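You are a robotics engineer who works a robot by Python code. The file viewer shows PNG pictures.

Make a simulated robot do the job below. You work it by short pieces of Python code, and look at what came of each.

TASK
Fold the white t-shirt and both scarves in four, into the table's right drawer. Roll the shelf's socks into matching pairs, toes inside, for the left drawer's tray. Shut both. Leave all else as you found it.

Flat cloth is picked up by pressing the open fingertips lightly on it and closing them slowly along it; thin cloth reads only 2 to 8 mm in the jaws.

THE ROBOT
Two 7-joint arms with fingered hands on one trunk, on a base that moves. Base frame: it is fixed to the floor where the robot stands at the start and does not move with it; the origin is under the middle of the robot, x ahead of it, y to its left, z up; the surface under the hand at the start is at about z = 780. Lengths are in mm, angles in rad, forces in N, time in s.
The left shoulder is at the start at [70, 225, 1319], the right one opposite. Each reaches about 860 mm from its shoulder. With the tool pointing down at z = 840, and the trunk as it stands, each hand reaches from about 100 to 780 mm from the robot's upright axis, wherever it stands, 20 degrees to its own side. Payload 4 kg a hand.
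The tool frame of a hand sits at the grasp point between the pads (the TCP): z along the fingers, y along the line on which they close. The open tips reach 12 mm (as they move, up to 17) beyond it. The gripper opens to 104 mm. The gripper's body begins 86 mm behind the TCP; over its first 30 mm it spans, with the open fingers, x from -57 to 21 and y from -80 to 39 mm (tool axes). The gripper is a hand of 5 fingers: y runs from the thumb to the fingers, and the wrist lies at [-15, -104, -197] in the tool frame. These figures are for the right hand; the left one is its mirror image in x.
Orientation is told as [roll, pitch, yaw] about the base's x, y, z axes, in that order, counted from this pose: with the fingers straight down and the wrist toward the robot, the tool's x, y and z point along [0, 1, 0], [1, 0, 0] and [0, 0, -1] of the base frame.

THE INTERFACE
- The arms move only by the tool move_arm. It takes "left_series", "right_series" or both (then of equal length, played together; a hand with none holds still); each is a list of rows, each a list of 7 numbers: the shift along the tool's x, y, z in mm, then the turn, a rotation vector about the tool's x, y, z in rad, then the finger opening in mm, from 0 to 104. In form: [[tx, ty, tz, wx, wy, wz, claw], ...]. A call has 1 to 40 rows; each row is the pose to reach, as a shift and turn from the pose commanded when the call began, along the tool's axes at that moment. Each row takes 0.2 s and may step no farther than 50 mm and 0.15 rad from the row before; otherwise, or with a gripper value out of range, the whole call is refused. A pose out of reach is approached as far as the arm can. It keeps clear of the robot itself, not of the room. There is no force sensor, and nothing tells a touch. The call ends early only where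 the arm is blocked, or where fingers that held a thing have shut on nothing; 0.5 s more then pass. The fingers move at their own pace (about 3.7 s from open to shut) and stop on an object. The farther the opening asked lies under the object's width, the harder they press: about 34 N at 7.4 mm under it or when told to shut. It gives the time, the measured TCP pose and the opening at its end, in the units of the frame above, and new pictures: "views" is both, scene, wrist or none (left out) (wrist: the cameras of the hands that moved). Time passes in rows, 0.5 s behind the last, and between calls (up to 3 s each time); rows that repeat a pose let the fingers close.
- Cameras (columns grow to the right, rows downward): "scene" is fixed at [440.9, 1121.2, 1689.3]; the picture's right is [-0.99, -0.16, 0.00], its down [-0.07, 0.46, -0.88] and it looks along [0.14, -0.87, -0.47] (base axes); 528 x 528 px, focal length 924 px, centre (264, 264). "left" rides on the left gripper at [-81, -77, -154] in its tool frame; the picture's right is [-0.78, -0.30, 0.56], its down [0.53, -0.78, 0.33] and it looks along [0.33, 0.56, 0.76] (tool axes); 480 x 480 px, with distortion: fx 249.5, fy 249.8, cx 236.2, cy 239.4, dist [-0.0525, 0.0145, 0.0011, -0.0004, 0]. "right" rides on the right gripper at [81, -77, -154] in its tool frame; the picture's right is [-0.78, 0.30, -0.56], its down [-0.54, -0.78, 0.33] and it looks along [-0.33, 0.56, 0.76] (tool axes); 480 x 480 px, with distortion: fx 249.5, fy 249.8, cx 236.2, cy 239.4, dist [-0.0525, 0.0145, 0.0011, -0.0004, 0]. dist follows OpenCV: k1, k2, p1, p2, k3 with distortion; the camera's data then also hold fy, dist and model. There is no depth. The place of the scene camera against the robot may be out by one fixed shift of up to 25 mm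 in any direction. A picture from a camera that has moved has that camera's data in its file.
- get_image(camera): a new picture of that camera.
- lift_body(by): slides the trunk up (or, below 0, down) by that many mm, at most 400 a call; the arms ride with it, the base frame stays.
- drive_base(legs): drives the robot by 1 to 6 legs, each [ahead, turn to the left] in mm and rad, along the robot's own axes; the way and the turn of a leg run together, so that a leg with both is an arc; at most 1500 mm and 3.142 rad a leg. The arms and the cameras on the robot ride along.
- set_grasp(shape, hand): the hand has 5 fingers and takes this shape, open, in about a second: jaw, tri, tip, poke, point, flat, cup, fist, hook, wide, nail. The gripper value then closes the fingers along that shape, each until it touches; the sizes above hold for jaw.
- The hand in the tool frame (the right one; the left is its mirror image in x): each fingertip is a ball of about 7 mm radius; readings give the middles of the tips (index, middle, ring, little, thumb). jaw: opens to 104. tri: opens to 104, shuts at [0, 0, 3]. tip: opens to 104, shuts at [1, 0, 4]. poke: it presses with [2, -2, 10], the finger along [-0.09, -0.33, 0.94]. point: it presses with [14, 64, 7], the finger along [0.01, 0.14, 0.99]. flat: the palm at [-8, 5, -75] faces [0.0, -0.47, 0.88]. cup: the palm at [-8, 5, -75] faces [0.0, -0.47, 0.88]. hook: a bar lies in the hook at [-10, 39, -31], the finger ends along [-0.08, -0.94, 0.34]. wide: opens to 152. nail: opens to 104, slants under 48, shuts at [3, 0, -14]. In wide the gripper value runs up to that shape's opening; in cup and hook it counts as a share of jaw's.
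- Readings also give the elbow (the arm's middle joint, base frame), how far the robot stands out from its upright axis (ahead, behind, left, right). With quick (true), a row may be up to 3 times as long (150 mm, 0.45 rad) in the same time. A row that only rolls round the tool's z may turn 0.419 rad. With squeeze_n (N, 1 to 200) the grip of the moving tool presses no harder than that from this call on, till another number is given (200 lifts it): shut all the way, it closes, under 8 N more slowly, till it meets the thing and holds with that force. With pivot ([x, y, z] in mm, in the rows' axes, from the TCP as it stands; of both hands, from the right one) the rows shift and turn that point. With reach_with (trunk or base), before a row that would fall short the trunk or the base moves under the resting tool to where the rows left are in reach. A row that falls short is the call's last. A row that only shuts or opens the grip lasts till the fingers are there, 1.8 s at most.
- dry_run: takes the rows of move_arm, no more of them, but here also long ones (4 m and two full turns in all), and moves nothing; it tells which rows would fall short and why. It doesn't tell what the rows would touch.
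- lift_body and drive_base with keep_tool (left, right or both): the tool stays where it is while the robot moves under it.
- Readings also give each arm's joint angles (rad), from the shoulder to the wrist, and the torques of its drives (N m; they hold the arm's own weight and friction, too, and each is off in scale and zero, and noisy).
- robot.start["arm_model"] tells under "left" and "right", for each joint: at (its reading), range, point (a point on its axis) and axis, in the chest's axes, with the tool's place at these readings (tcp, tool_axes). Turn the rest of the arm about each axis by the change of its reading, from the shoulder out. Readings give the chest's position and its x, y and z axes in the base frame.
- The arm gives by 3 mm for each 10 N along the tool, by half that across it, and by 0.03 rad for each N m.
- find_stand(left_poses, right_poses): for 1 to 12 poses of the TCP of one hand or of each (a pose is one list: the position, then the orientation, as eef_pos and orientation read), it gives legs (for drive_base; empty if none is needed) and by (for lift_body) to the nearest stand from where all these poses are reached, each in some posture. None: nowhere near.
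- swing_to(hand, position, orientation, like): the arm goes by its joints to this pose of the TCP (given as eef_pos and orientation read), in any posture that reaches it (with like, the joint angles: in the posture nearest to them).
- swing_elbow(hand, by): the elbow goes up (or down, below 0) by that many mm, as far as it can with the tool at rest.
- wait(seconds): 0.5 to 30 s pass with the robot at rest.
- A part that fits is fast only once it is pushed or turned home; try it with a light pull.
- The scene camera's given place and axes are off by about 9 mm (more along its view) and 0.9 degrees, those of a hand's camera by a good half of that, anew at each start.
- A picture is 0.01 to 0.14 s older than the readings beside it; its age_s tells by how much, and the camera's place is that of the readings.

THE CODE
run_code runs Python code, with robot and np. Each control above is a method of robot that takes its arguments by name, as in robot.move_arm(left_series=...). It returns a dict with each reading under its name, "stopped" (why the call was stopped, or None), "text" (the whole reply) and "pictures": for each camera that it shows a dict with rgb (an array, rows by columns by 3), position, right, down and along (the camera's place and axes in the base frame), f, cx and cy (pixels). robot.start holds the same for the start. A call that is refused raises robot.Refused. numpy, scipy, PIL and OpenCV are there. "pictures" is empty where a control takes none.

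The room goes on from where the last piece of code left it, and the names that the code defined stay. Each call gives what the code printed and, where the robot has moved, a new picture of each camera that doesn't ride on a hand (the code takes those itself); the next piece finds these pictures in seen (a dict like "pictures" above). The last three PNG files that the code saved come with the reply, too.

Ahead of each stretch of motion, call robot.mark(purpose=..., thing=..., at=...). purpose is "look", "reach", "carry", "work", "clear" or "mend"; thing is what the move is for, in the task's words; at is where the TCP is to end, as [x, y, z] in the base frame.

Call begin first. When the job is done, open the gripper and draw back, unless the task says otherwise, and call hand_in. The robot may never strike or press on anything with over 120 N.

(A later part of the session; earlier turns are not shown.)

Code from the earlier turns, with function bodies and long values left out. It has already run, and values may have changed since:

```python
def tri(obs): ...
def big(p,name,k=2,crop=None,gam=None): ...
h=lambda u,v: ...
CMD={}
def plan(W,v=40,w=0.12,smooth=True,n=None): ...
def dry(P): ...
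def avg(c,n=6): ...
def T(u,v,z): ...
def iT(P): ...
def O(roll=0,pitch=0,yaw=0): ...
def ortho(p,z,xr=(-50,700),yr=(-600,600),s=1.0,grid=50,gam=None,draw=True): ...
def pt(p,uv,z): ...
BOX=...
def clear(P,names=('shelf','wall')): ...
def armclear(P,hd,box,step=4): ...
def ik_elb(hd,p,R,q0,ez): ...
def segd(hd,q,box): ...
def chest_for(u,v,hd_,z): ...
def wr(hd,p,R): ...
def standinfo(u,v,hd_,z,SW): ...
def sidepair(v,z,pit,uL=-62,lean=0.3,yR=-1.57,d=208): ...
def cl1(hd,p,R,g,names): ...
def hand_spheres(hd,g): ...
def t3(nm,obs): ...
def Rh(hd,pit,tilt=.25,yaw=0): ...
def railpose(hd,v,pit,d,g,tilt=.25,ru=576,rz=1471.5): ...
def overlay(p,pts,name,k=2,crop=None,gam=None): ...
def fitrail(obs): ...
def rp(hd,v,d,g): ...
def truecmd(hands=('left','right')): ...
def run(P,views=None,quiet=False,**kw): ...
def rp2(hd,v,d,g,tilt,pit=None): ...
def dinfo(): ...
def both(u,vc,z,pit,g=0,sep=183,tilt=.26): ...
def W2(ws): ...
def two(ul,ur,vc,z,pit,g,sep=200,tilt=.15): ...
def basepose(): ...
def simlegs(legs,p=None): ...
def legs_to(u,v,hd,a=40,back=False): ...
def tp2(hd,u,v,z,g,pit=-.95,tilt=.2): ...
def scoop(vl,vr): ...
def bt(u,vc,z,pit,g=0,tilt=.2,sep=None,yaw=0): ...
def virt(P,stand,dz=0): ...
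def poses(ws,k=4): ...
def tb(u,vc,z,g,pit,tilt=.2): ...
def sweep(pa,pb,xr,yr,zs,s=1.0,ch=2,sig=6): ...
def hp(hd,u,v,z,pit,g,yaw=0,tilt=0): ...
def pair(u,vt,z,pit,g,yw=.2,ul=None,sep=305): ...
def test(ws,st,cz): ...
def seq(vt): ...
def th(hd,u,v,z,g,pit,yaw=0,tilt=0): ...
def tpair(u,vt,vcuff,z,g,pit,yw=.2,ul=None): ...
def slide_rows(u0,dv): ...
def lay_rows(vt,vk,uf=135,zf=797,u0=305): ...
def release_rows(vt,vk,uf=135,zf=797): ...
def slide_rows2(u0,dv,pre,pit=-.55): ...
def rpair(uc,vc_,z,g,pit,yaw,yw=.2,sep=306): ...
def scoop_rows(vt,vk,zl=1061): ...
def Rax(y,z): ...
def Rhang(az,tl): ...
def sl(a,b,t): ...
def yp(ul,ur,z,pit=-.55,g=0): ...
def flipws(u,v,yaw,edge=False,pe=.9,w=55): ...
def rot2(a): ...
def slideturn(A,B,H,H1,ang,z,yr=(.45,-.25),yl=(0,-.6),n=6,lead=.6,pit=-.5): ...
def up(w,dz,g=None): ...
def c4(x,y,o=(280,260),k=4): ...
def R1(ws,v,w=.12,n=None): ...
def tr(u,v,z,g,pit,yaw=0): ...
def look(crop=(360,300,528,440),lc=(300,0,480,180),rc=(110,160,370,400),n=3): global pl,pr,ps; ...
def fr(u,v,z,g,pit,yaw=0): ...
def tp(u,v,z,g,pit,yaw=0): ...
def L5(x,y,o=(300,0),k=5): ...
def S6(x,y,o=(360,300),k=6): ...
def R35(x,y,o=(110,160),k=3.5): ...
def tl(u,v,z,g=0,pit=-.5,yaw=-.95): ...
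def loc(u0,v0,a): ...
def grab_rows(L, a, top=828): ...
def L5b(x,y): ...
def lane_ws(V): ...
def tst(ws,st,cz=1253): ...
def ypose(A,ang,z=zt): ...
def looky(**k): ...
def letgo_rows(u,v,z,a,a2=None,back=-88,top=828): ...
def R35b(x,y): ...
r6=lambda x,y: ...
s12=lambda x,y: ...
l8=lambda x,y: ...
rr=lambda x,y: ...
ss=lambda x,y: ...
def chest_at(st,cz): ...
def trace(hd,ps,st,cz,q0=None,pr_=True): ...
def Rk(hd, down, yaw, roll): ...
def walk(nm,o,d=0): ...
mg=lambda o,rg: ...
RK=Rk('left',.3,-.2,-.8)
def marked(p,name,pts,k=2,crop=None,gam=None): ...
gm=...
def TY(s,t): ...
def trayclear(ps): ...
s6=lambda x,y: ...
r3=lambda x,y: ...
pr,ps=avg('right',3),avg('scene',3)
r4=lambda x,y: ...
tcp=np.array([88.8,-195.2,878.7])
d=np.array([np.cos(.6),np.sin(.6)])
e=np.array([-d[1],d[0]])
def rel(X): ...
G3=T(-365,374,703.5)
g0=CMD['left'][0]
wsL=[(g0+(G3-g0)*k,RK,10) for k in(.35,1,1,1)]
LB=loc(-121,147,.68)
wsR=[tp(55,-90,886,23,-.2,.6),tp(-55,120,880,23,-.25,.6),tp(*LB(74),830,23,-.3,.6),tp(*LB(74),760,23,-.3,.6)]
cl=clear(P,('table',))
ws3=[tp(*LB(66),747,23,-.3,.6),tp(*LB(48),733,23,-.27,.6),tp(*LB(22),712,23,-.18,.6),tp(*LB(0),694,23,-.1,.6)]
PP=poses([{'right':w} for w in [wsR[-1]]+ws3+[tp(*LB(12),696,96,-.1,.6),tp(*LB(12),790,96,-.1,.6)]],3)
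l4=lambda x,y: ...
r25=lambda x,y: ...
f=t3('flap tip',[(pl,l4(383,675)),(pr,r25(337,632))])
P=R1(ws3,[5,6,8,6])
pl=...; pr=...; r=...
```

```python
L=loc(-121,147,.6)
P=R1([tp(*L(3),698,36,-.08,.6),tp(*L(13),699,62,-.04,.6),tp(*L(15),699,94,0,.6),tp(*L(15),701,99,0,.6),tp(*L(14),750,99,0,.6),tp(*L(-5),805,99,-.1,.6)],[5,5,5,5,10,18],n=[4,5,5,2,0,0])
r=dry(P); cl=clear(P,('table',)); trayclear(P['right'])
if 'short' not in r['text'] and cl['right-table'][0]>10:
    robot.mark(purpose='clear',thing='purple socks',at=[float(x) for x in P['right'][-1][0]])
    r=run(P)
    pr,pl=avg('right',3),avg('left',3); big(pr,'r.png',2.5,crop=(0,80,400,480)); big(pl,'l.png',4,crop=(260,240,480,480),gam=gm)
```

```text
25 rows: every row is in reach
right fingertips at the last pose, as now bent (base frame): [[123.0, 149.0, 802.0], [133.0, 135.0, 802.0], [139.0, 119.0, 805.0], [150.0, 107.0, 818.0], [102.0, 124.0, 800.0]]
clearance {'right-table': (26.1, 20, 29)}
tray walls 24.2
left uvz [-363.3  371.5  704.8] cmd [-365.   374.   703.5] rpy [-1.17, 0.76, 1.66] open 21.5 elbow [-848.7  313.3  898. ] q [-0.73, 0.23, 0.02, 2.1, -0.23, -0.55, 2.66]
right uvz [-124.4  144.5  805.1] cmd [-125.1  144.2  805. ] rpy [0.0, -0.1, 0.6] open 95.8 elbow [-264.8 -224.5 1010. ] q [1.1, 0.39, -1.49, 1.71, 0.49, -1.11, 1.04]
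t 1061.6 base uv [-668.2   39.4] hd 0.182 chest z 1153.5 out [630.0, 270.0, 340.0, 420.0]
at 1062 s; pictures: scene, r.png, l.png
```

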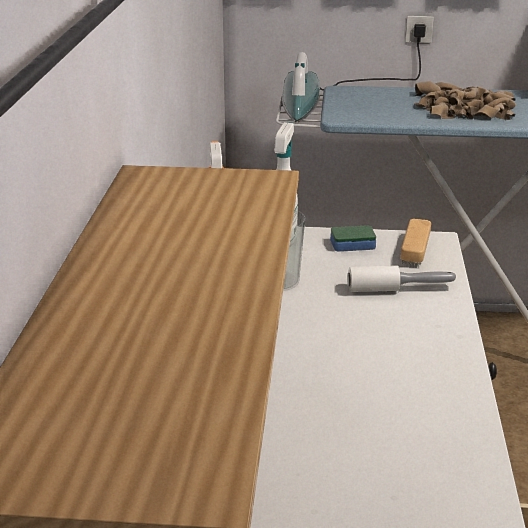

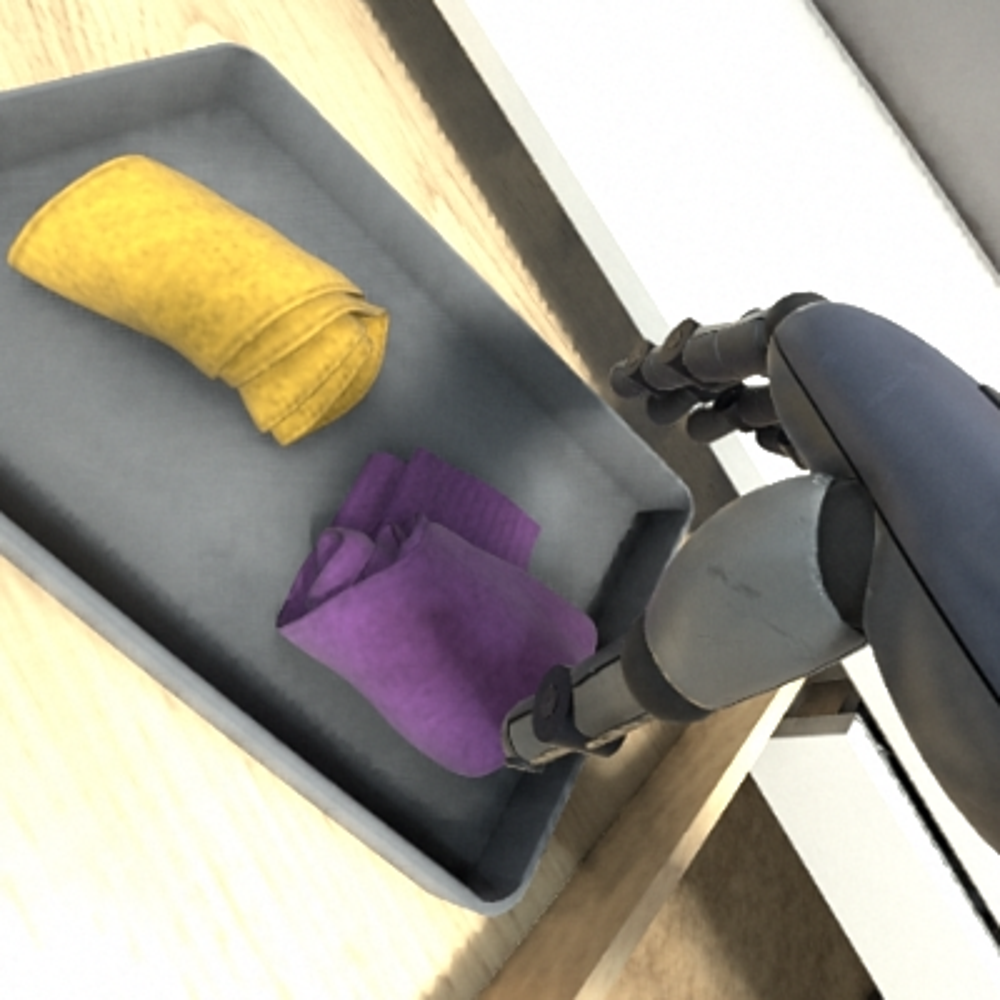

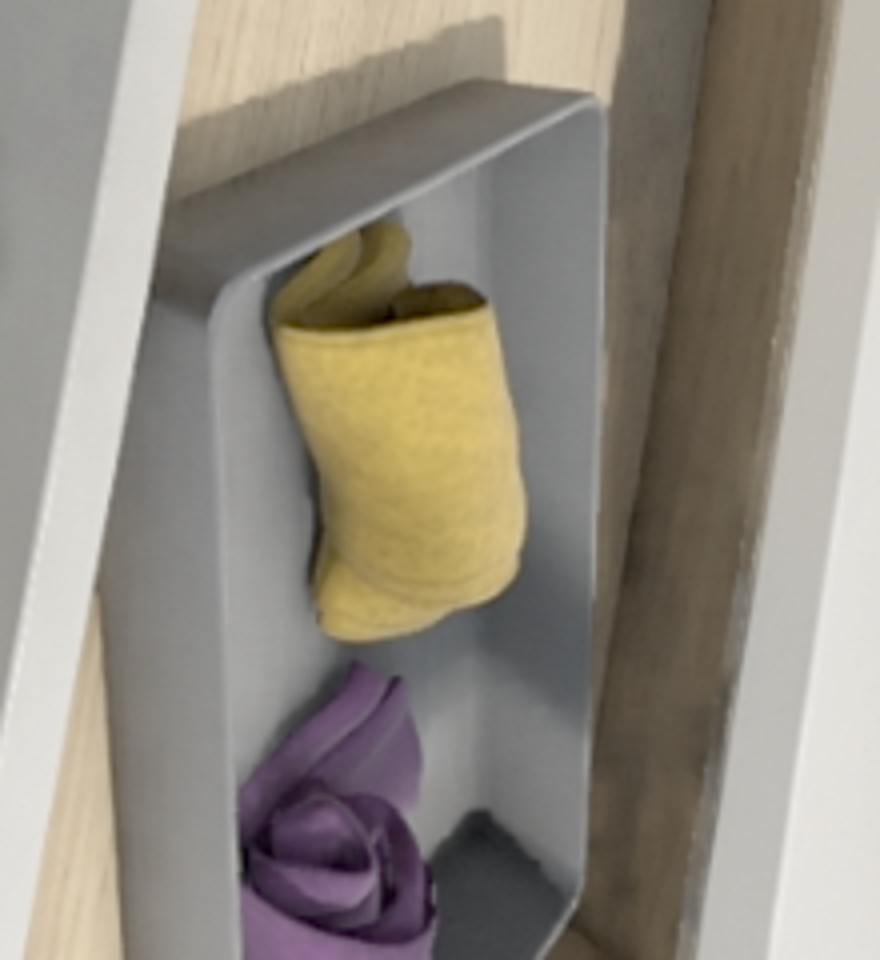

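```python
pr,pl=avg('right',5),avg('left',5); PR1,PL1=pr,pl
g5=lambda a:(255*(a/255.)**.5).astype(np.uint8)
big(pr,'r.png',6,crop=(95,245,255,405),gam=g5); big(pl,'l.png',10,crop=(300,395,390,480),gam=g5)
l4=lambda x,y:c4(x,y,(260,240),4); r25=lambda x,y:c4(x,y,(0,80),2.5)
d=np.array([np.cos(.6),np.sin(.6)]); e=np.array([-d[1],d[0]]); c0=np.array([-121,147])
def rel(X): return np.round([(X[:2]-c0)@d,(X[:2]-c0)@e,X[2]])
for nm,o in [('cuff low L',[(pl,l4(357,662)),(pr,r25(377,452))]),('cuff up L',[(pl,l4(400,677)),(pr,r25(422,450))]),('cuff R',[(pl,l4(418,800)),(pr,r25(541,526))]),('front L',[(pl,l4(432,895)),(pr,r25(425,516))]),('core',[(pl,l4(375,900)),(pr,r25(335,530))])]:
    print(rel(t3(nm,o)))
for nm,xy in [('rear L',(277,627)),('rear R',(470,776)),('front R',(597,635))]: print(nm,[rel(pt(pr,h(*r25(*xy)),z)).tolist() for z in(695,705,715)])
ortho(pr,705,(-230,0),(30,260),4,grid=25,gam=gm).save('o.png')
```

```text
cuff low L [-115.1  214.8  684.4] [0.1, 0.1]
[ 43.  53. 684.]
cuff up L [-96.  207.6 689.6] [1.5, 1.5]
[ 55.  36. 690.]
cuff R [-54.2 147.6 685. ] [2.4, 2.4]
[ 55. -37. 685.]
front L [-132.7  174.8  728.1] [1.1, 1.1]
[  6.  30. 728.]
core [-165.5  184.7  727.3] [1.9, 1.9]
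[-15.  56. 727.]
rear L [[-43.0, 54.0, 695.0], [-45.0, 55.0, 705.0], [-47.0, 56.0, 715.0]]
rear R [[-64.0, -38.0, 695.0], [-65.0, -34.0, 705.0], [-66.0, -29.0, 715.0]]
front R [[11.0, -80.0, 695.0], [7.0, -74.0, 705.0], [3.0, -67.0, 715.0]]
at 1062 s; pictures: r.png, l.png, o.png
```

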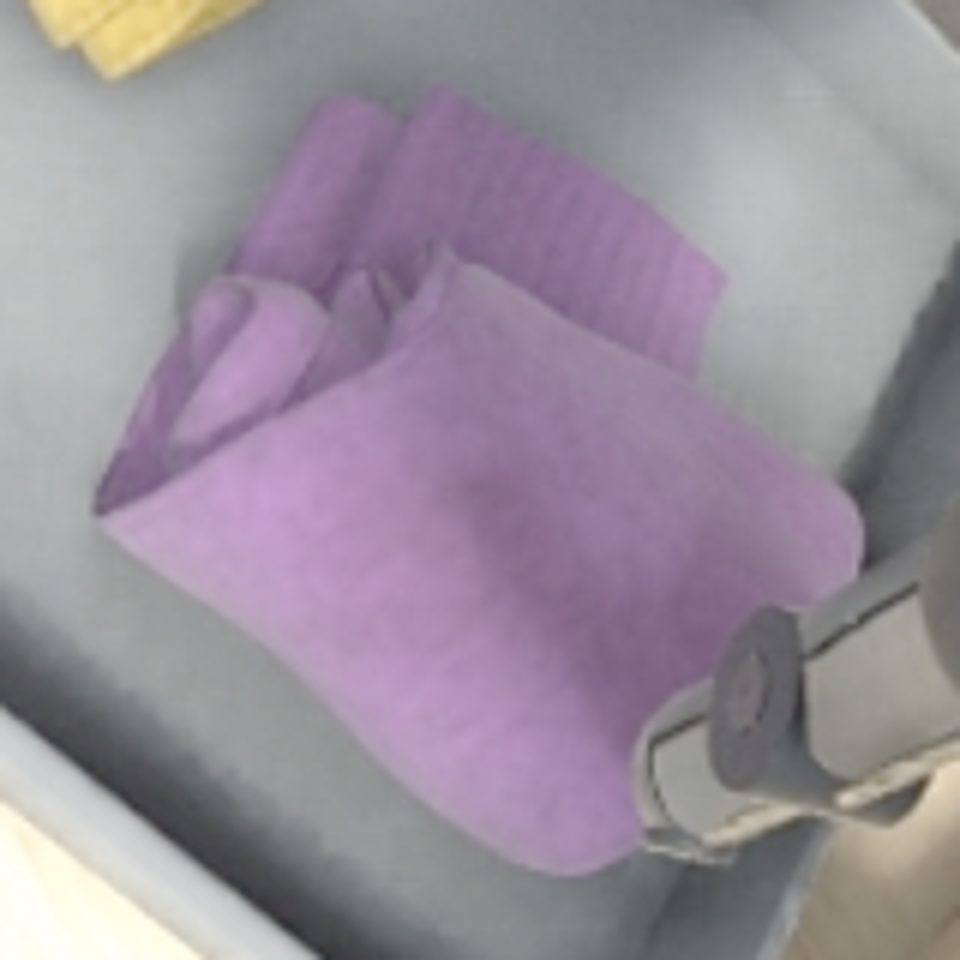

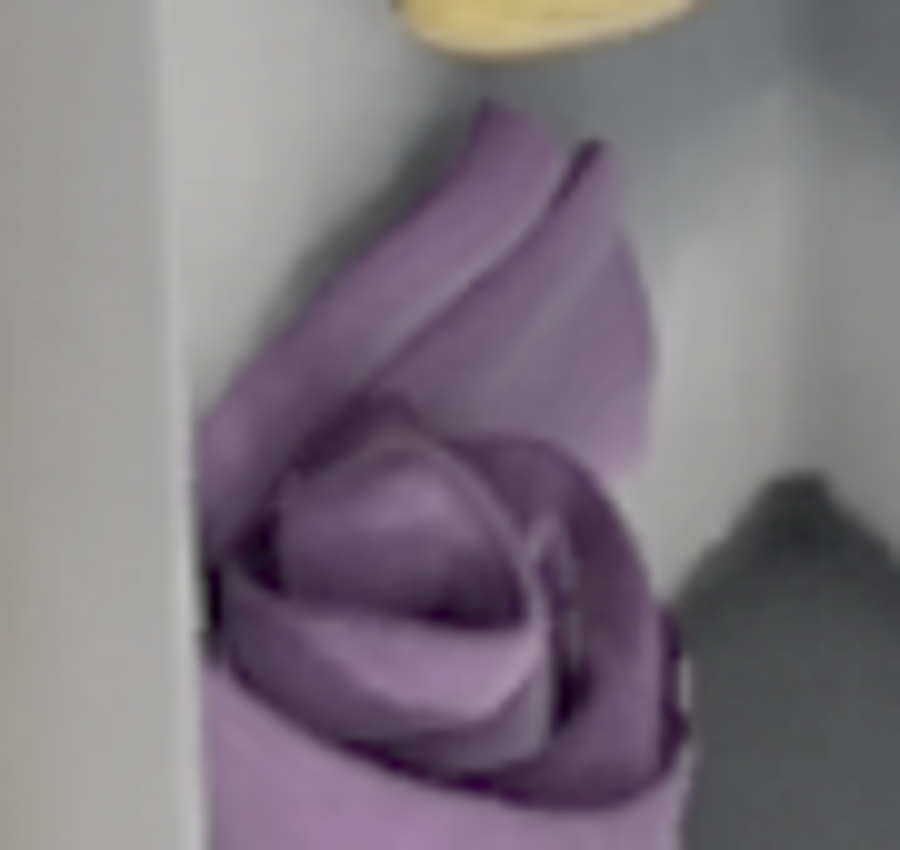

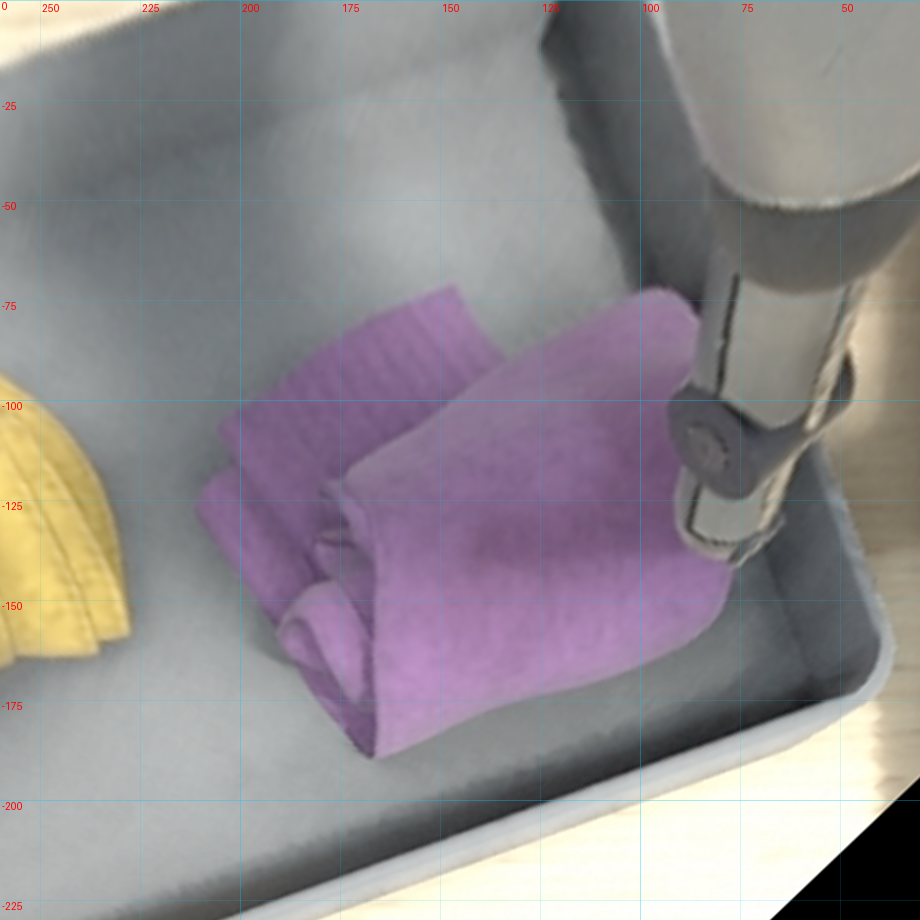

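```python
LS=loc(-121,147,.57)
wa=[tp(*LS(-30,5),775,50,-.1,.57),tp(*LS(-44,5),748,16,-.1,.57),tp(*LS(-46,5),722,16,-.1,.57)]
P=R1(wa,[6,6,6],n=[8,7,0])
wb=[tp(*LS(-22,5),724,16,-.08,.57),tp(*LS(8,5),724,16,0,.57)]
r=dry(P); cl=clear(P,('table',)); trayclear(P['right'])
if 'short' not in r['text']:
    robot.mark(purpose='mend',thing='purple socks',at=[float(x) for x in T(*LS(50,5),716)])
    r=run(P)
    pr,pl=avg('right',3),avg('left',3); big(pr,'r.png',4,crop=(100,170,340,400),gam=gm); big(pl,'l.png',7,crop=(280,370,400,480),gam=g5)
```

```text
20 rows: every row is in reach
right fingertips at the last pose, as now bent (base frame): [[121.0, 153.0, 725.0], [131.0, 139.0, 724.0], [142.0, 126.0, 727.0], [148.0, 112.0, 746.0], [34.0, 80.0, 714.0]]
clearance {'right-table': (65.6, 1, 27)}
tray walls 4.7
left uvz [-363.3  371.6  704.8] cmd [-365.   374.   703.5] rpy [-1.17, 0.76, 1.66] open 21.5 elbow [-848.7  313.3  897. ] q [-0.73, 0.23, 0.02, 2.1, -0.23, -0.56, 2.66]
right uvz [-162.1  126.6  722.2] cmd [-162.4  126.4  722. ] rpy [0.0, -0.1, 0.57] open 16.5 elbow [-294.8 -236.3  963. ] q [0.92, 0.41, -1.55, 1.71, 0.25, -1.07, 1.18]
t 1066.1 base uv [-668.2   39.4] hd 0.182 chest z 1152.9 out [570.0, 270.0, 340.0, 420.0]
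at 1066 s; pictures: scene, r.png, l.png
```

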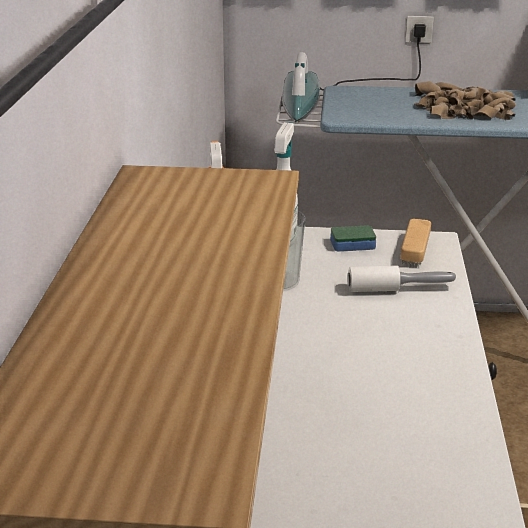

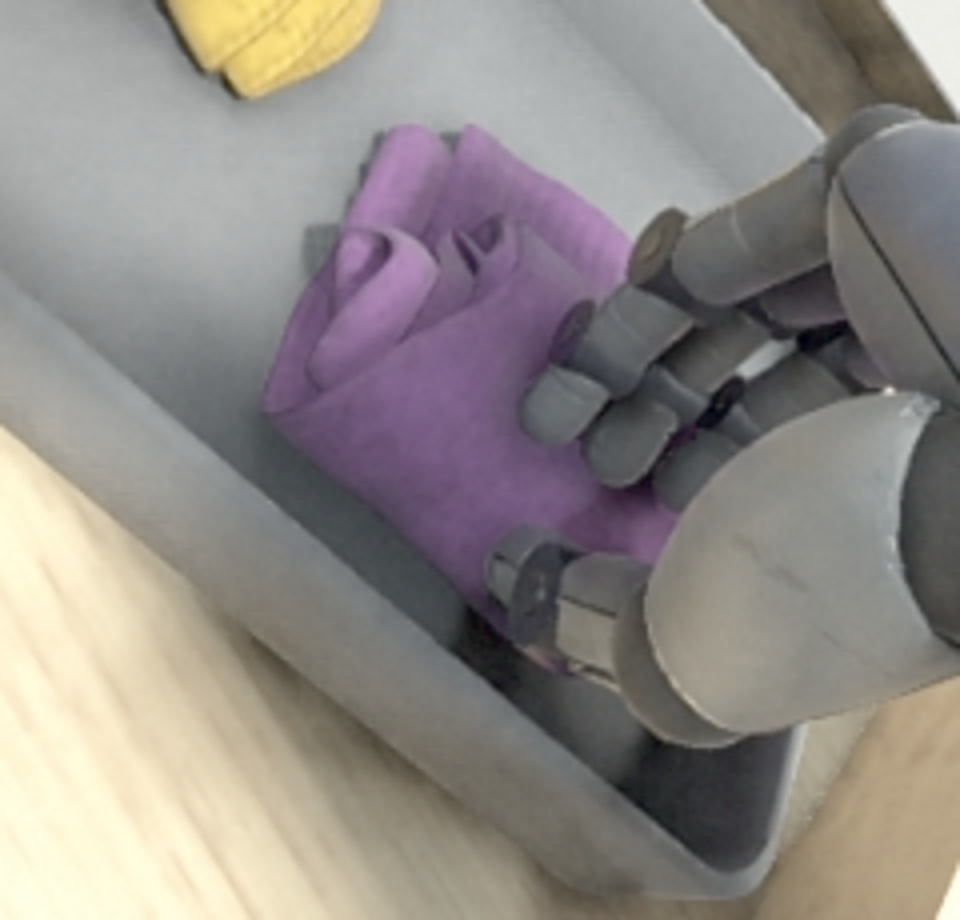

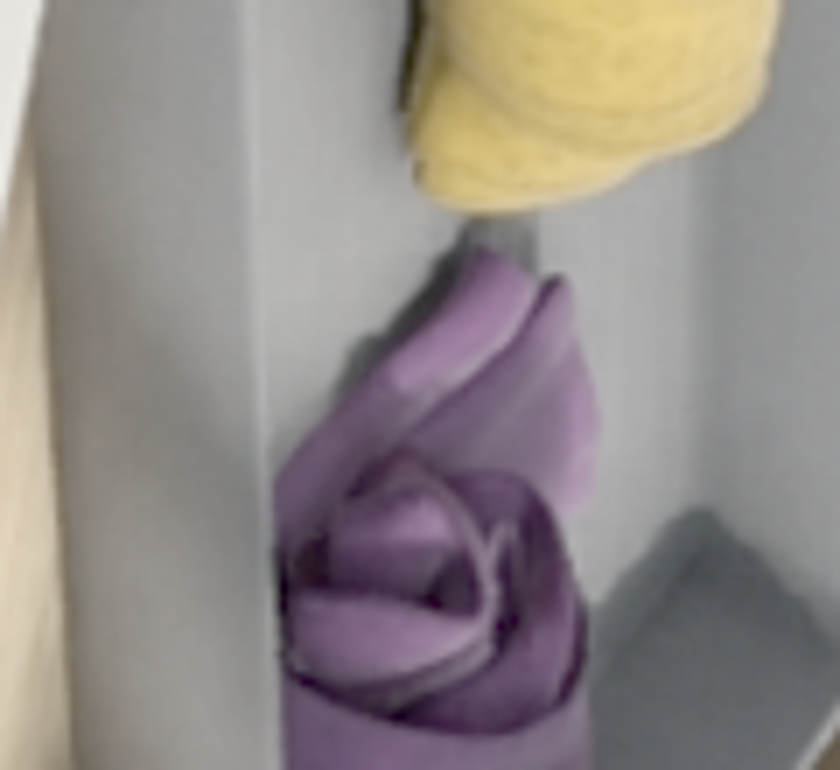

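```python
P=R1([tp(*LS(-42,5),716,16,-.1,.57),tp(*LS(-20,5),718,16,-.07,.57),tp(*LS(8,5),718,16,0,.57)],[4,6,6])
r=dry(P); trayclear(P['right'])
if 'short' not in r['text']:
    r=run(P)
    pr,pl=avg('right',3),avg('left',3); big(pr,'r.png',4,crop=(100,170,340,400),gam=gm); big(pl,'l.png',7,crop=(280,370,400,480),gam=g5)
```

```text
11 rows: every row is in reach
right fingertips at the last pose, as now bent (base frame): [[130.0, 160.0, 714.0], [141.0, 147.0, 714.0], [152.0, 135.0, 718.0], [163.0, 123.0, 730.0], [110.0, 137.0, 715.0]]
tray walls 4.6
left uvz [-363.4  371.6  704.8] cmd [-365.   374.   703.5] rpy [-1.17, 0.76, 1.66] open 21.5 elbow [-848.7  313.3  898. ] q [-0.73, 0.23, 0.02, 2.1, -0.23, -0.56, 2.66]
right uvz [-116.3  156.1  718.2] cmd [-117.   155.5  718. ] rpy [-0.0, -0.0, 0.57] open 14.6 elbow [-275.  -186.7  982. ] q [1.02, 0.27, -1.54, 1.43, 0.5, -0.99, 1.02]
t 1068.9 base uv [-668.2   39.3] hd 0.182 chest z 1153.2 out [620.0, 270.0, 340.0, 380.0]
at 1069 s; pictures: scene, r.png, l.png
```

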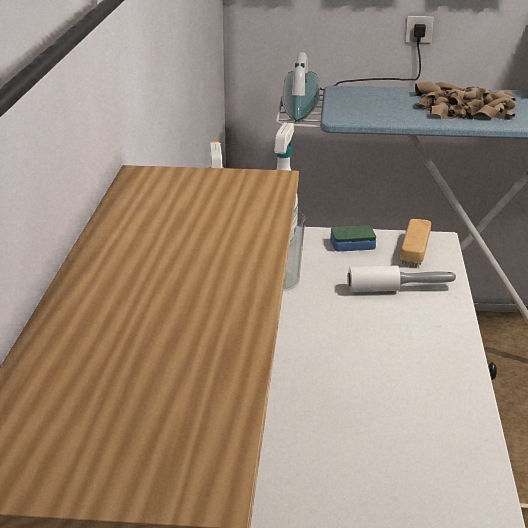

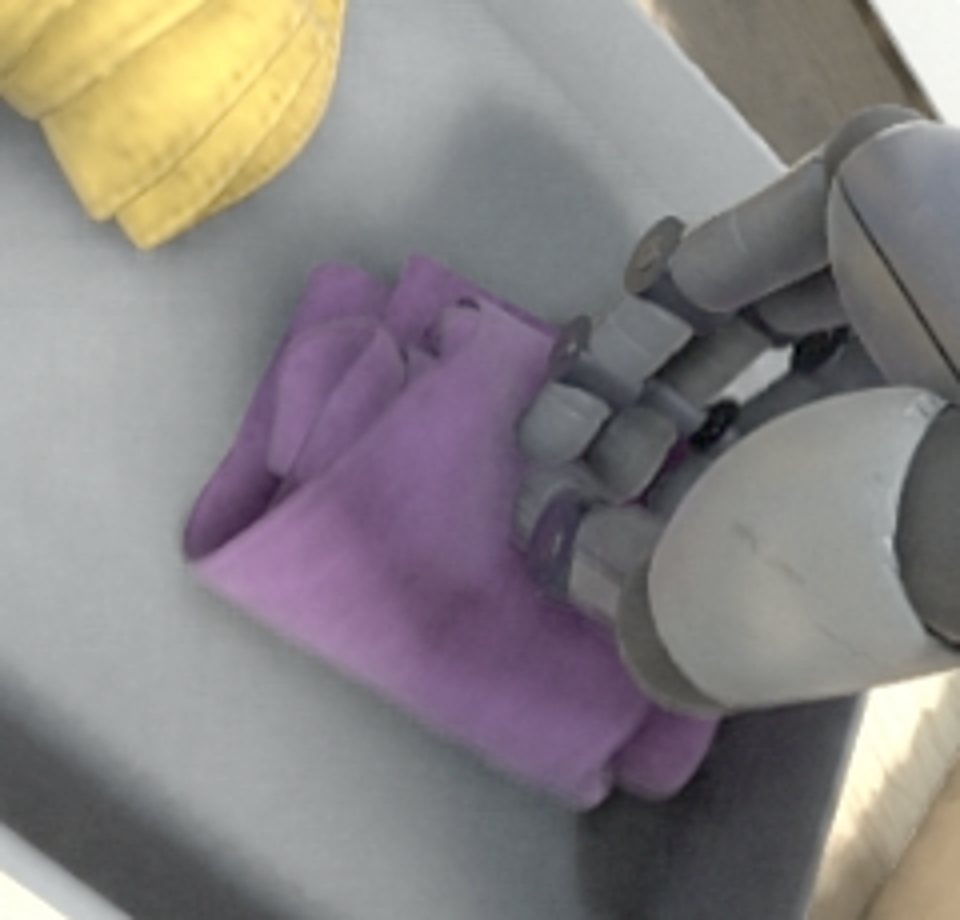

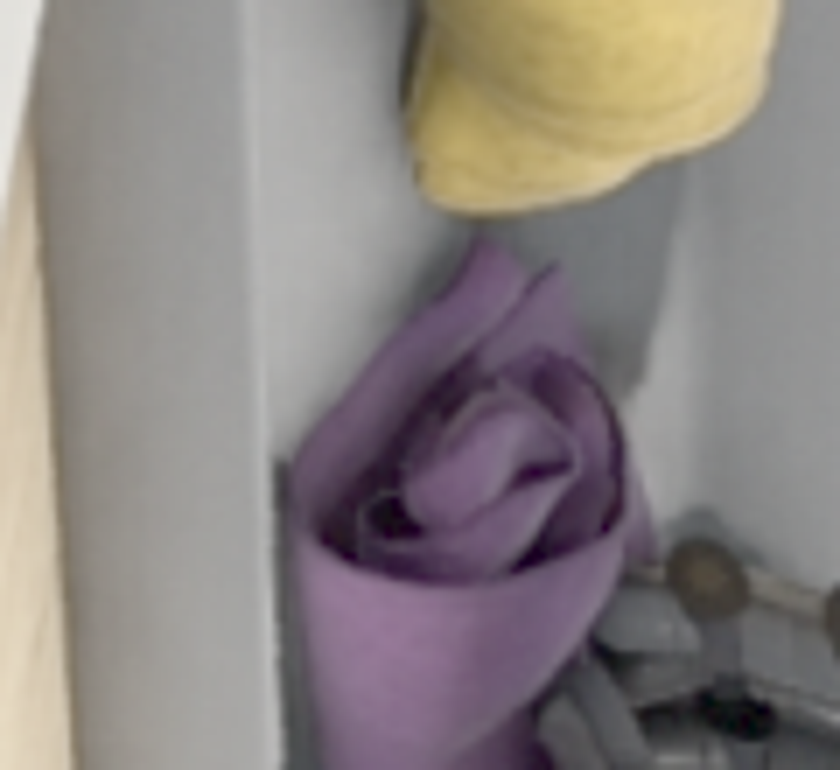

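```python
P=R1([tp(*LS(32,7),716,16,.05,.6),tp(*LS(54,9),711,16,.12,.62),tp(*LS(54,9),711,16,.12,.62)],[6,5,5],n=[0,0,1])
r=dry(P); cl=clear(P,('table',)); trayclear(P['right'])
if 'short' not in r['text'] and cl['right-table'][0]>8:
    r=run(P)
    pr,pl=avg('right',3),avg('left',3); big(pr,'r.png',4,crop=(100,190,340,420),gam=gm); big(pl,'l.png',7,crop=(290,370,410,480),gam=g5)
```

```text
10 rows: every row is in reach
right fingertips at the last pose, as now bent (base frame): [[161.0, 189.0, 707.0], [172.0, 176.0, 707.0], [180.0, 162.0, 709.0], [194.0, 152.0, 722.0], [151.0, 172.0, 711.0]]
clearance {'right-table': (11.2, 9, 35)}
tray walls 29.2
left uvz [-363.4  371.6  704.8] cmd [-365.   374.   703.5] rpy [-1.17, 0.76, 1.66] open 21.5 elbow [-848.7  313.3  898. ] q [-0.73, 0.23, 0.02, 2.1, -0.23, -0.56, 2.66]
right uvz [-80.3 183.9 710.9] cmd [-80.4 183.7 711. ] rpy [0.0, 0.12, 0.62] open 7.0 elbow [-269.3 -125.9  997. ] q [1.08, 0.09, -1.53, 1.06, 0.79, -0.93, 0.72]
t 1071.6 base uv [-668.2   39.3] hd 0.182 chest z 1153.2 out [660.0, 270.0, 340.0, 330.0]
at 1072 s; pictures: scene, r.png, l.png
```

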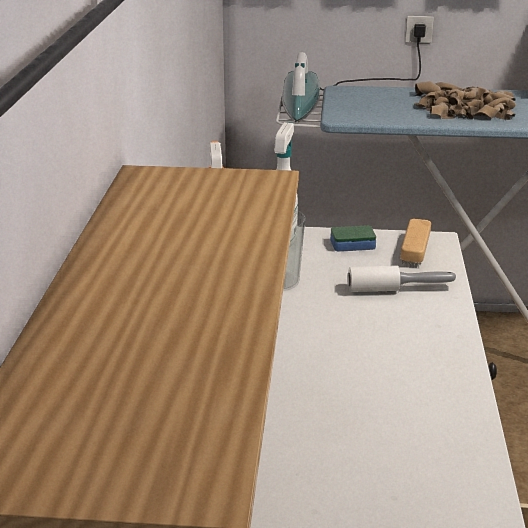

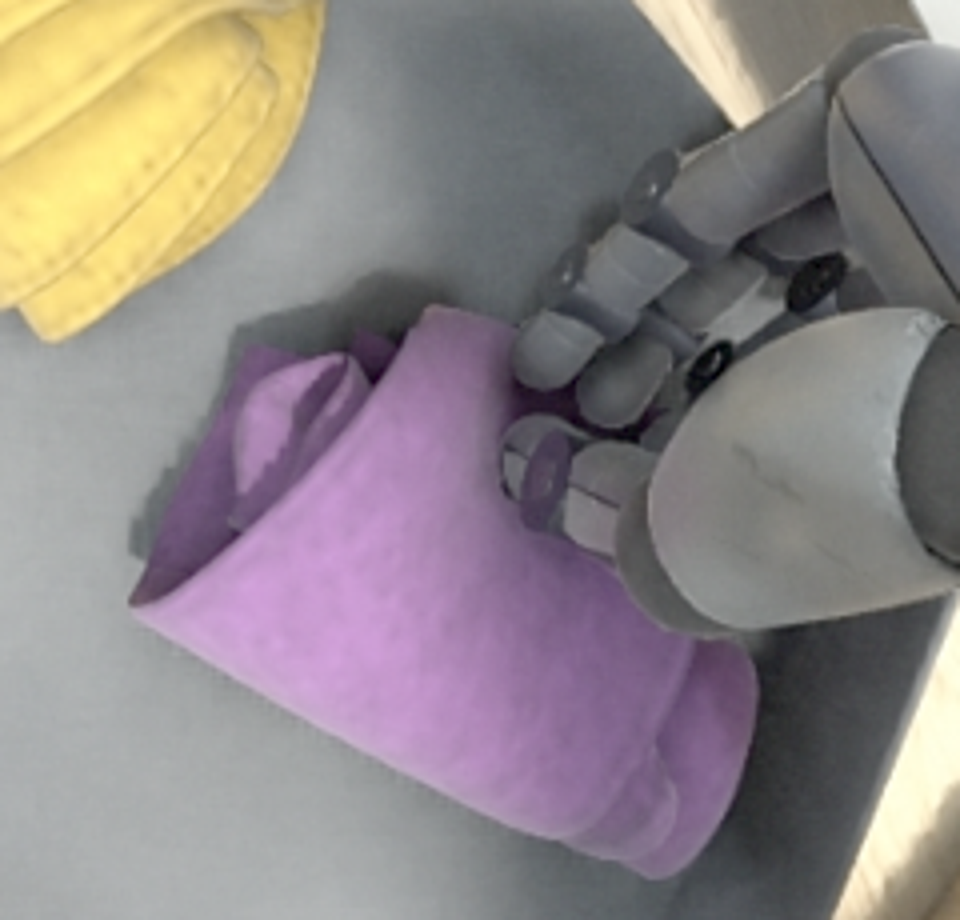

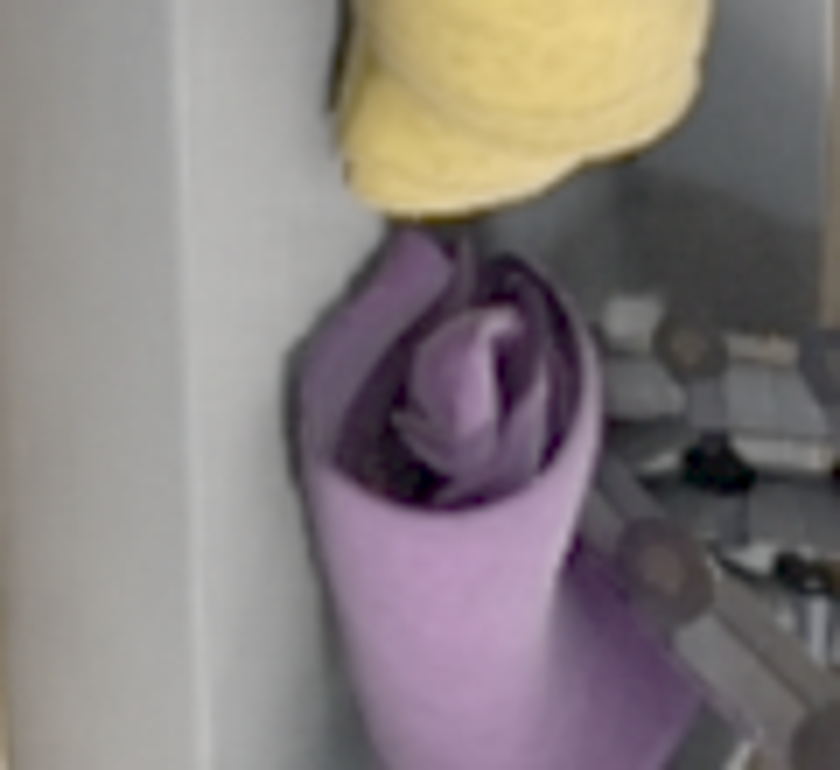

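```python
P=R1([tp(*LS(58,9),716,16,.04,.62),tp(*LS(60,9),738,16,-.08,.62),tp(*LS(52,9),770,14,-.15,.62),tp(*LS(15,-15),808,14,-.25,.55)],[3,5,10,18])
r=dry(P); cl=clear(P,('table',)); trayclear(P['right'])
if 'short' not in r['text'] and cl['right-table'][0]>8:
    robot.mark(purpose='clear',thing='purple socks',at=[float(x) for x in P['right'][-1][0]])
    r=run(P)
    pr,pl=avg('right',3),avg('left',3); big(pr,'r.png',2.5,crop=(0,80,400,480),gam=gm); big(pl,'l.png',4,crop=(260,240,480,480),gam=gm)
```

```text
14 rows: every row is in reach
right fingertips at the last pose, as now bent (base frame): [[146.0, 145.0, 807.0], [155.0, 132.0, 808.0], [159.0, 115.0, 809.0], [168.0, 103.0, 821.0], [133.0, 130.0, 804.0]]
clearance {'right-table': (13.1, 1, 34)}
tray walls 29.5
left uvz [-363.5  371.6  704.8] cmd [-365.   374.   703.5] rpy [-1.17, 0.76, 1.66] open 21.5 elbow [-848.7  313.3  898. ] q [-0.73, 0.23, 0.02, 2.09, -0.23, -0.55, 2.66]
right uvz [-100.   143.1  808.2] cmd [-100.3  142.5  808. ] rpy [0.0, -0.25, 0.55] open 13.5 elbow [-274.5 -232.8  995. ] q [1.03, 0.41, -1.46, 1.71, 0.27, -1.06, 1.15]
t 1075.3 base uv [-668.2   39.3] hd 0.182 chest z 1153.9 out [630.0, 270.0, 340.0, 430.0]
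at 1075 s; pictures: scene, r.png, l.png
```

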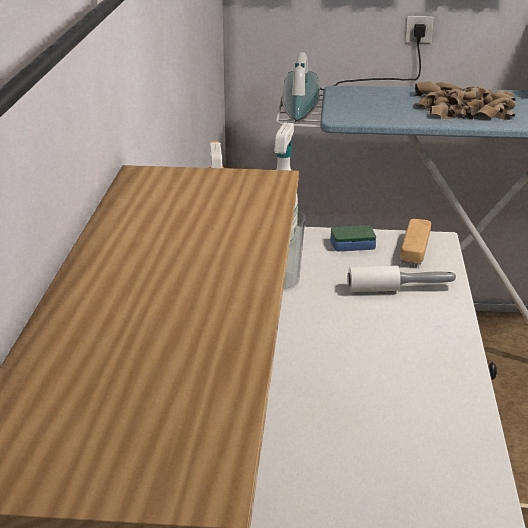

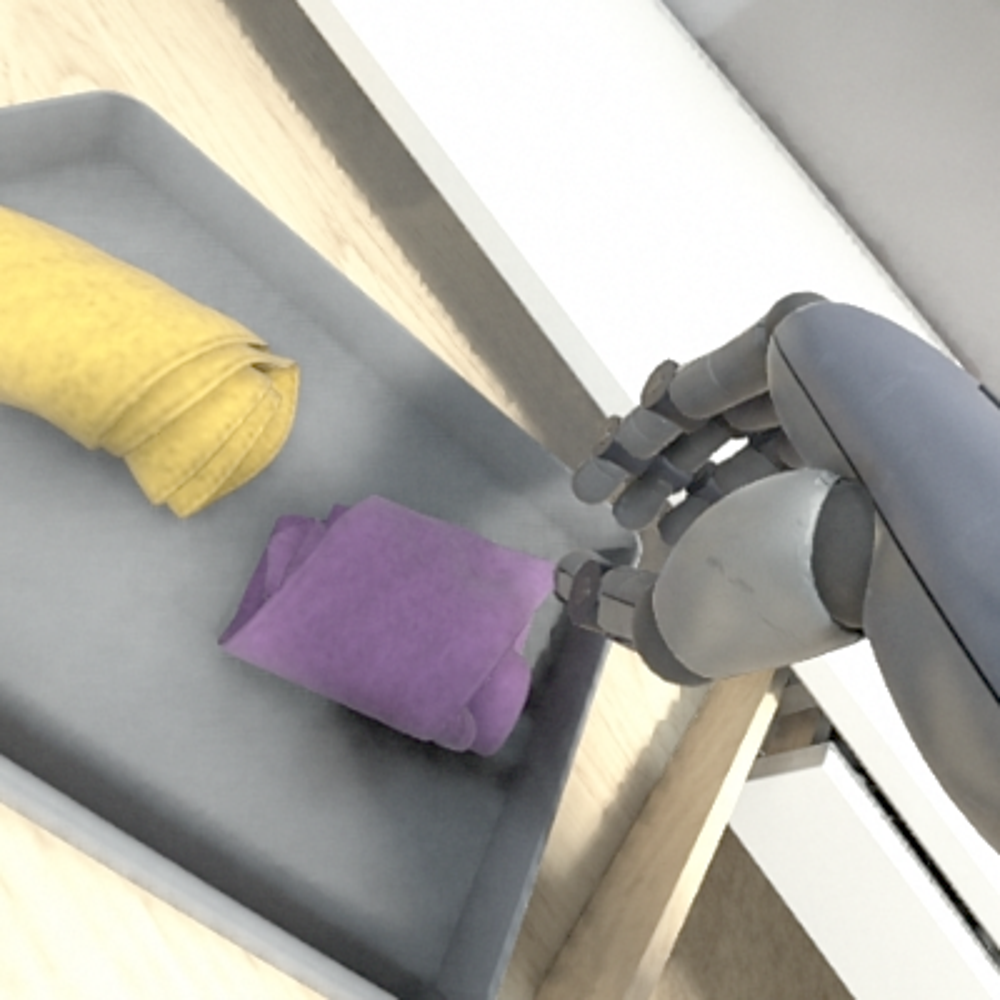

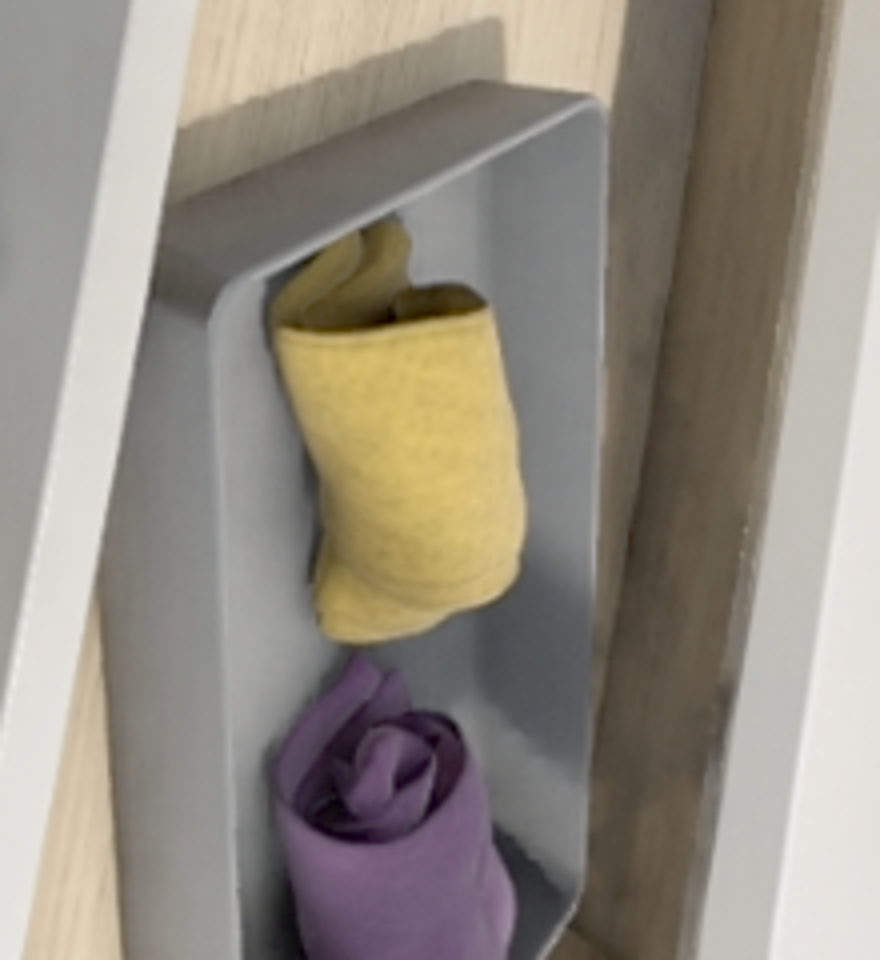

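```python
A_=avg('left',4); pr=avg('right',4); pl=avg('left',4)
print('change',np.abs(A_['rgb'][290:480,310:400].astype(float)-pl['rgb'][290:480,310:400]).mean())
t3('purple front L',[(pl,l4(450,718)),(pr,r25(376,497))]); t3('purple front R',[(pl,l4(513,905)),(pr,r25(556,566))]); t3('purple rear L',[(pl,l4(278,790)),(pr,r25(220,643))]); t3('purple cuff',[(pl,l4(360,656)),(pr,r25(280,517))])
t3('yellow front R',[(pl,l4(515,585)),(pr,r25(297,365))])
# left rim of the purple roll: match along the curve
def curve_tri(cl_,cr_):
    out=[]
    cr=np.array([np.interp(np.linspace(0,len(cr_)-1,60),range(len(cr_)),np.array(cr_)[:,k]) for k in(0,1)]).T
    for a in cl_:
        best=min(((sum(e_),iT(X)) for X,e_ in (tri([(pl,h(*l4(*a))),(pr,h(*r25(*b)))]) for b in cr)),key=lambda x:x[0])
        out.append(best[1].round().tolist()+[round(best[0],1)])
    return out
print(curve_tri([(300,820),(340,840),(385,842),(430,815),(465,770)],[(220,643),(250,612),(283,585),(312,548),(340,515),(376,497)]))
big(pr,'r.png',2,gam=gm); big(pl,'l.png',2,gam=gm)
```

```text
change 1.682280701754386
purple front L [-89.8 202.5 705.7] [1.1, 1.1]
purple front R [-41.6 131.7 718.4] [0.4, 0.4]
purple rear L [-162.1  185.8  689.4] [1.9, 1.9]
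purple cuff [-119.   217.9  685.7] [1.5, 1.5]
yellow front R [-99.6 260.9 723.3] [1.2, 1.2]
[[-162.0, 185.0, 699.0, 0.2], [-158.0, 185.0, 710.0, 0.2], [-146.0, 187.0, 718.0, 0.2], [-130.0, 194.0, 722.0, 0.4], [-105.0, 199.0, 720.0, 0.2]]
at 1075 s; pictures: r.png, l.png
```

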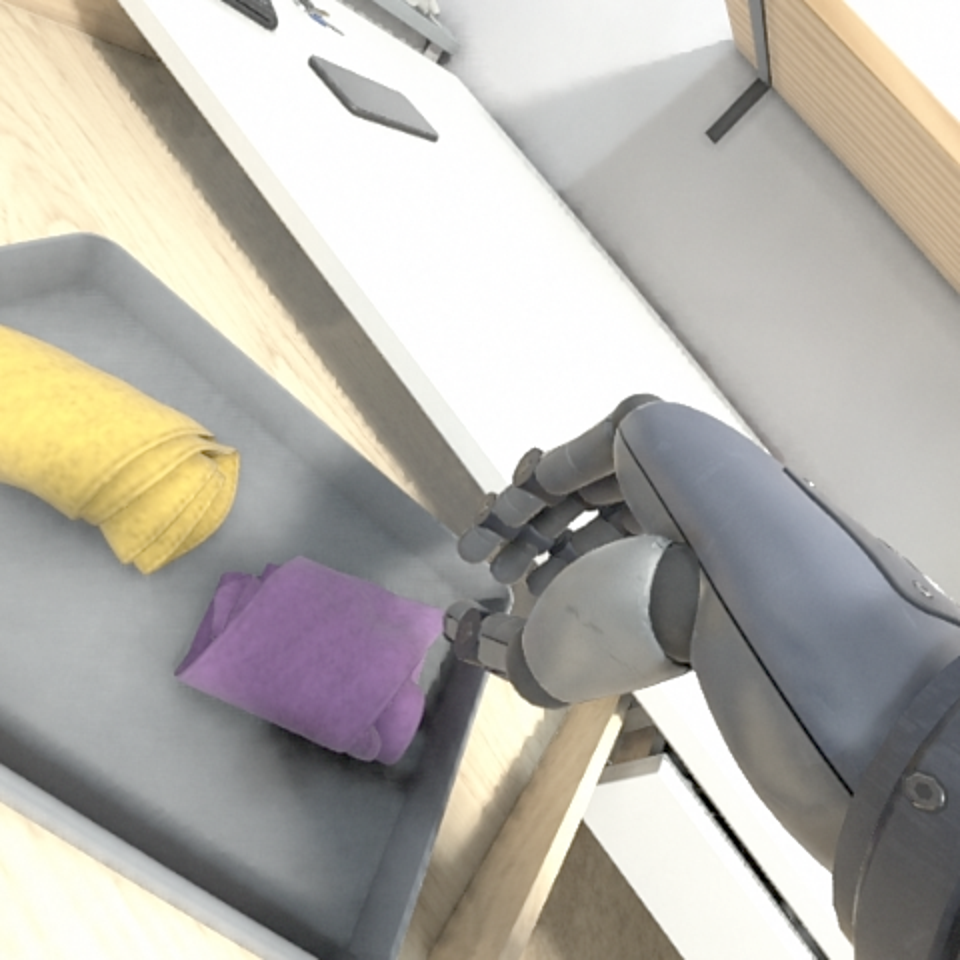

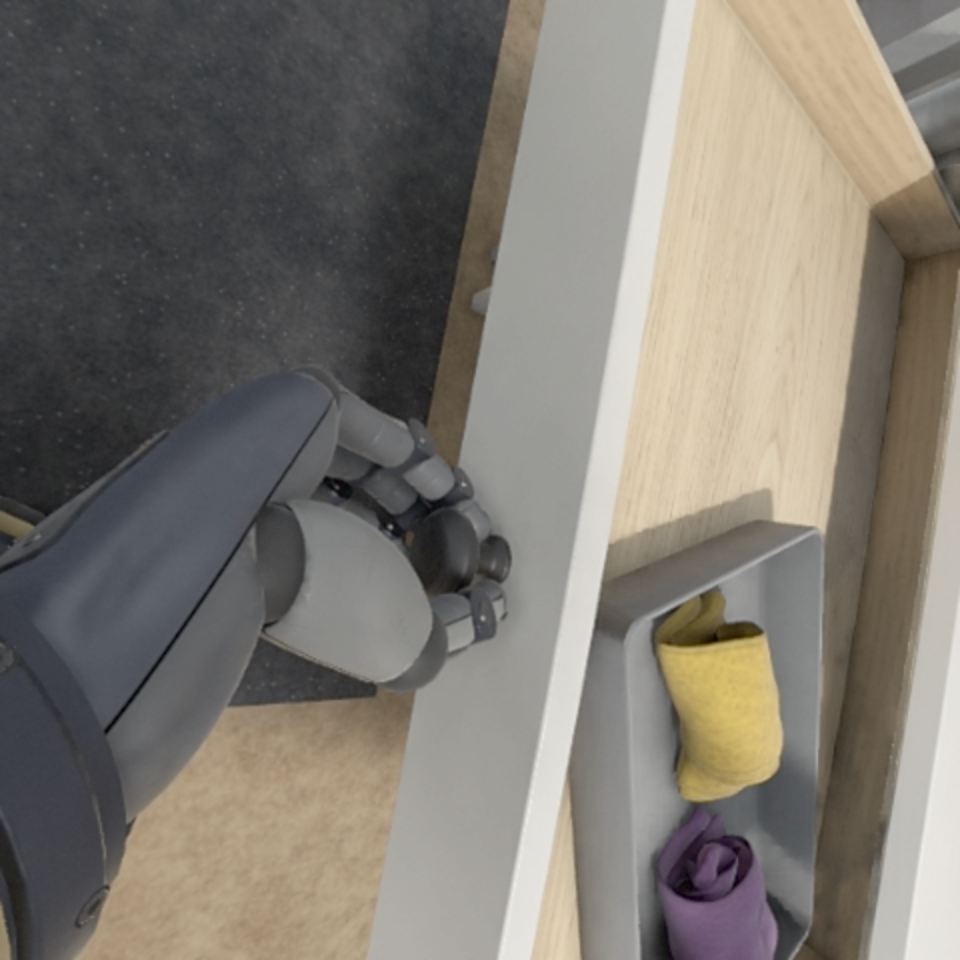

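```python
RP=O(0,-.9,-.1)
gl=lambda u:(T(u,375,703.5),RK,10)
wsL=[gl(-350),gl(-290),gl(-170),gl(-60),gl(-5),gl(14)]
wsR=[tp(-102,125,812,8,-.28,.52),tp(-105,20,815,0,-.42,.38),tp(-100,-160,790,0,-.62,.15),(T(-70,-275,722),O(0,-.82,-.04),0),(T(-42,-300,697),RP,0),(T(-32,-300,694),RP,0)]
P=plan({'left':wsL,'right':wsR},v=[6,20,26,22,13,6])
r=dry(P); BOX['drawerLopen']=((-350,-5,660),(0,760,751))
cl=clear({'right':P['right']},('table','drawerR','knobR2','drawerLopen')); armclear(P,'right','drawerLopen')
clear({'left':[gl(24)[:2]+(22,),gl(30)[:2]+(22,)]},('table',))
print([round(iT(p[0])[0]) for p in P['left']])
```

```text
29 rows: every row is in reach
left fingertips at the last pose, as now bent (base frame): [[239.0, 388.0, 698.0], [234.0, 377.0, 684.0], [228.0, 365.0, 676.0], [211.0, 358.0, 670.0], [239.0, 362.0, 716.0]]
right fingertips at the last pose, as now bent (base frame): [[254.0, -295.0, 703.0], [254.0, -312.0, 703.0], [251.0, -328.0, 706.0], [242.0, -344.0, 715.0], [235.0, -301.0, 681.0]]
clearance {'right-table': (37.1, 29, 3), 'right-drawerR': (20.0, 29, 0), 'right-knobR2': (27.7, 29, 27), 'right-drawerLopen': (43.1, 1, 36)}
arm axis to drawerLopen 209 last q [0.51, 0.97, -1.43, 1.37, -1.08, -1.11, 2.49]
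clearance {'left-table': (2.9, 2, 42)}
[-361, -356, -350, -342, -332, -320, -307, -294, -280, -264, -248, -230, -212, -193, -176, -158, -140, -121, -103, -85, -69, -54, -39, -25, -13, -4, 4, 10, 14]
at 1075 s; pictures: scene
```

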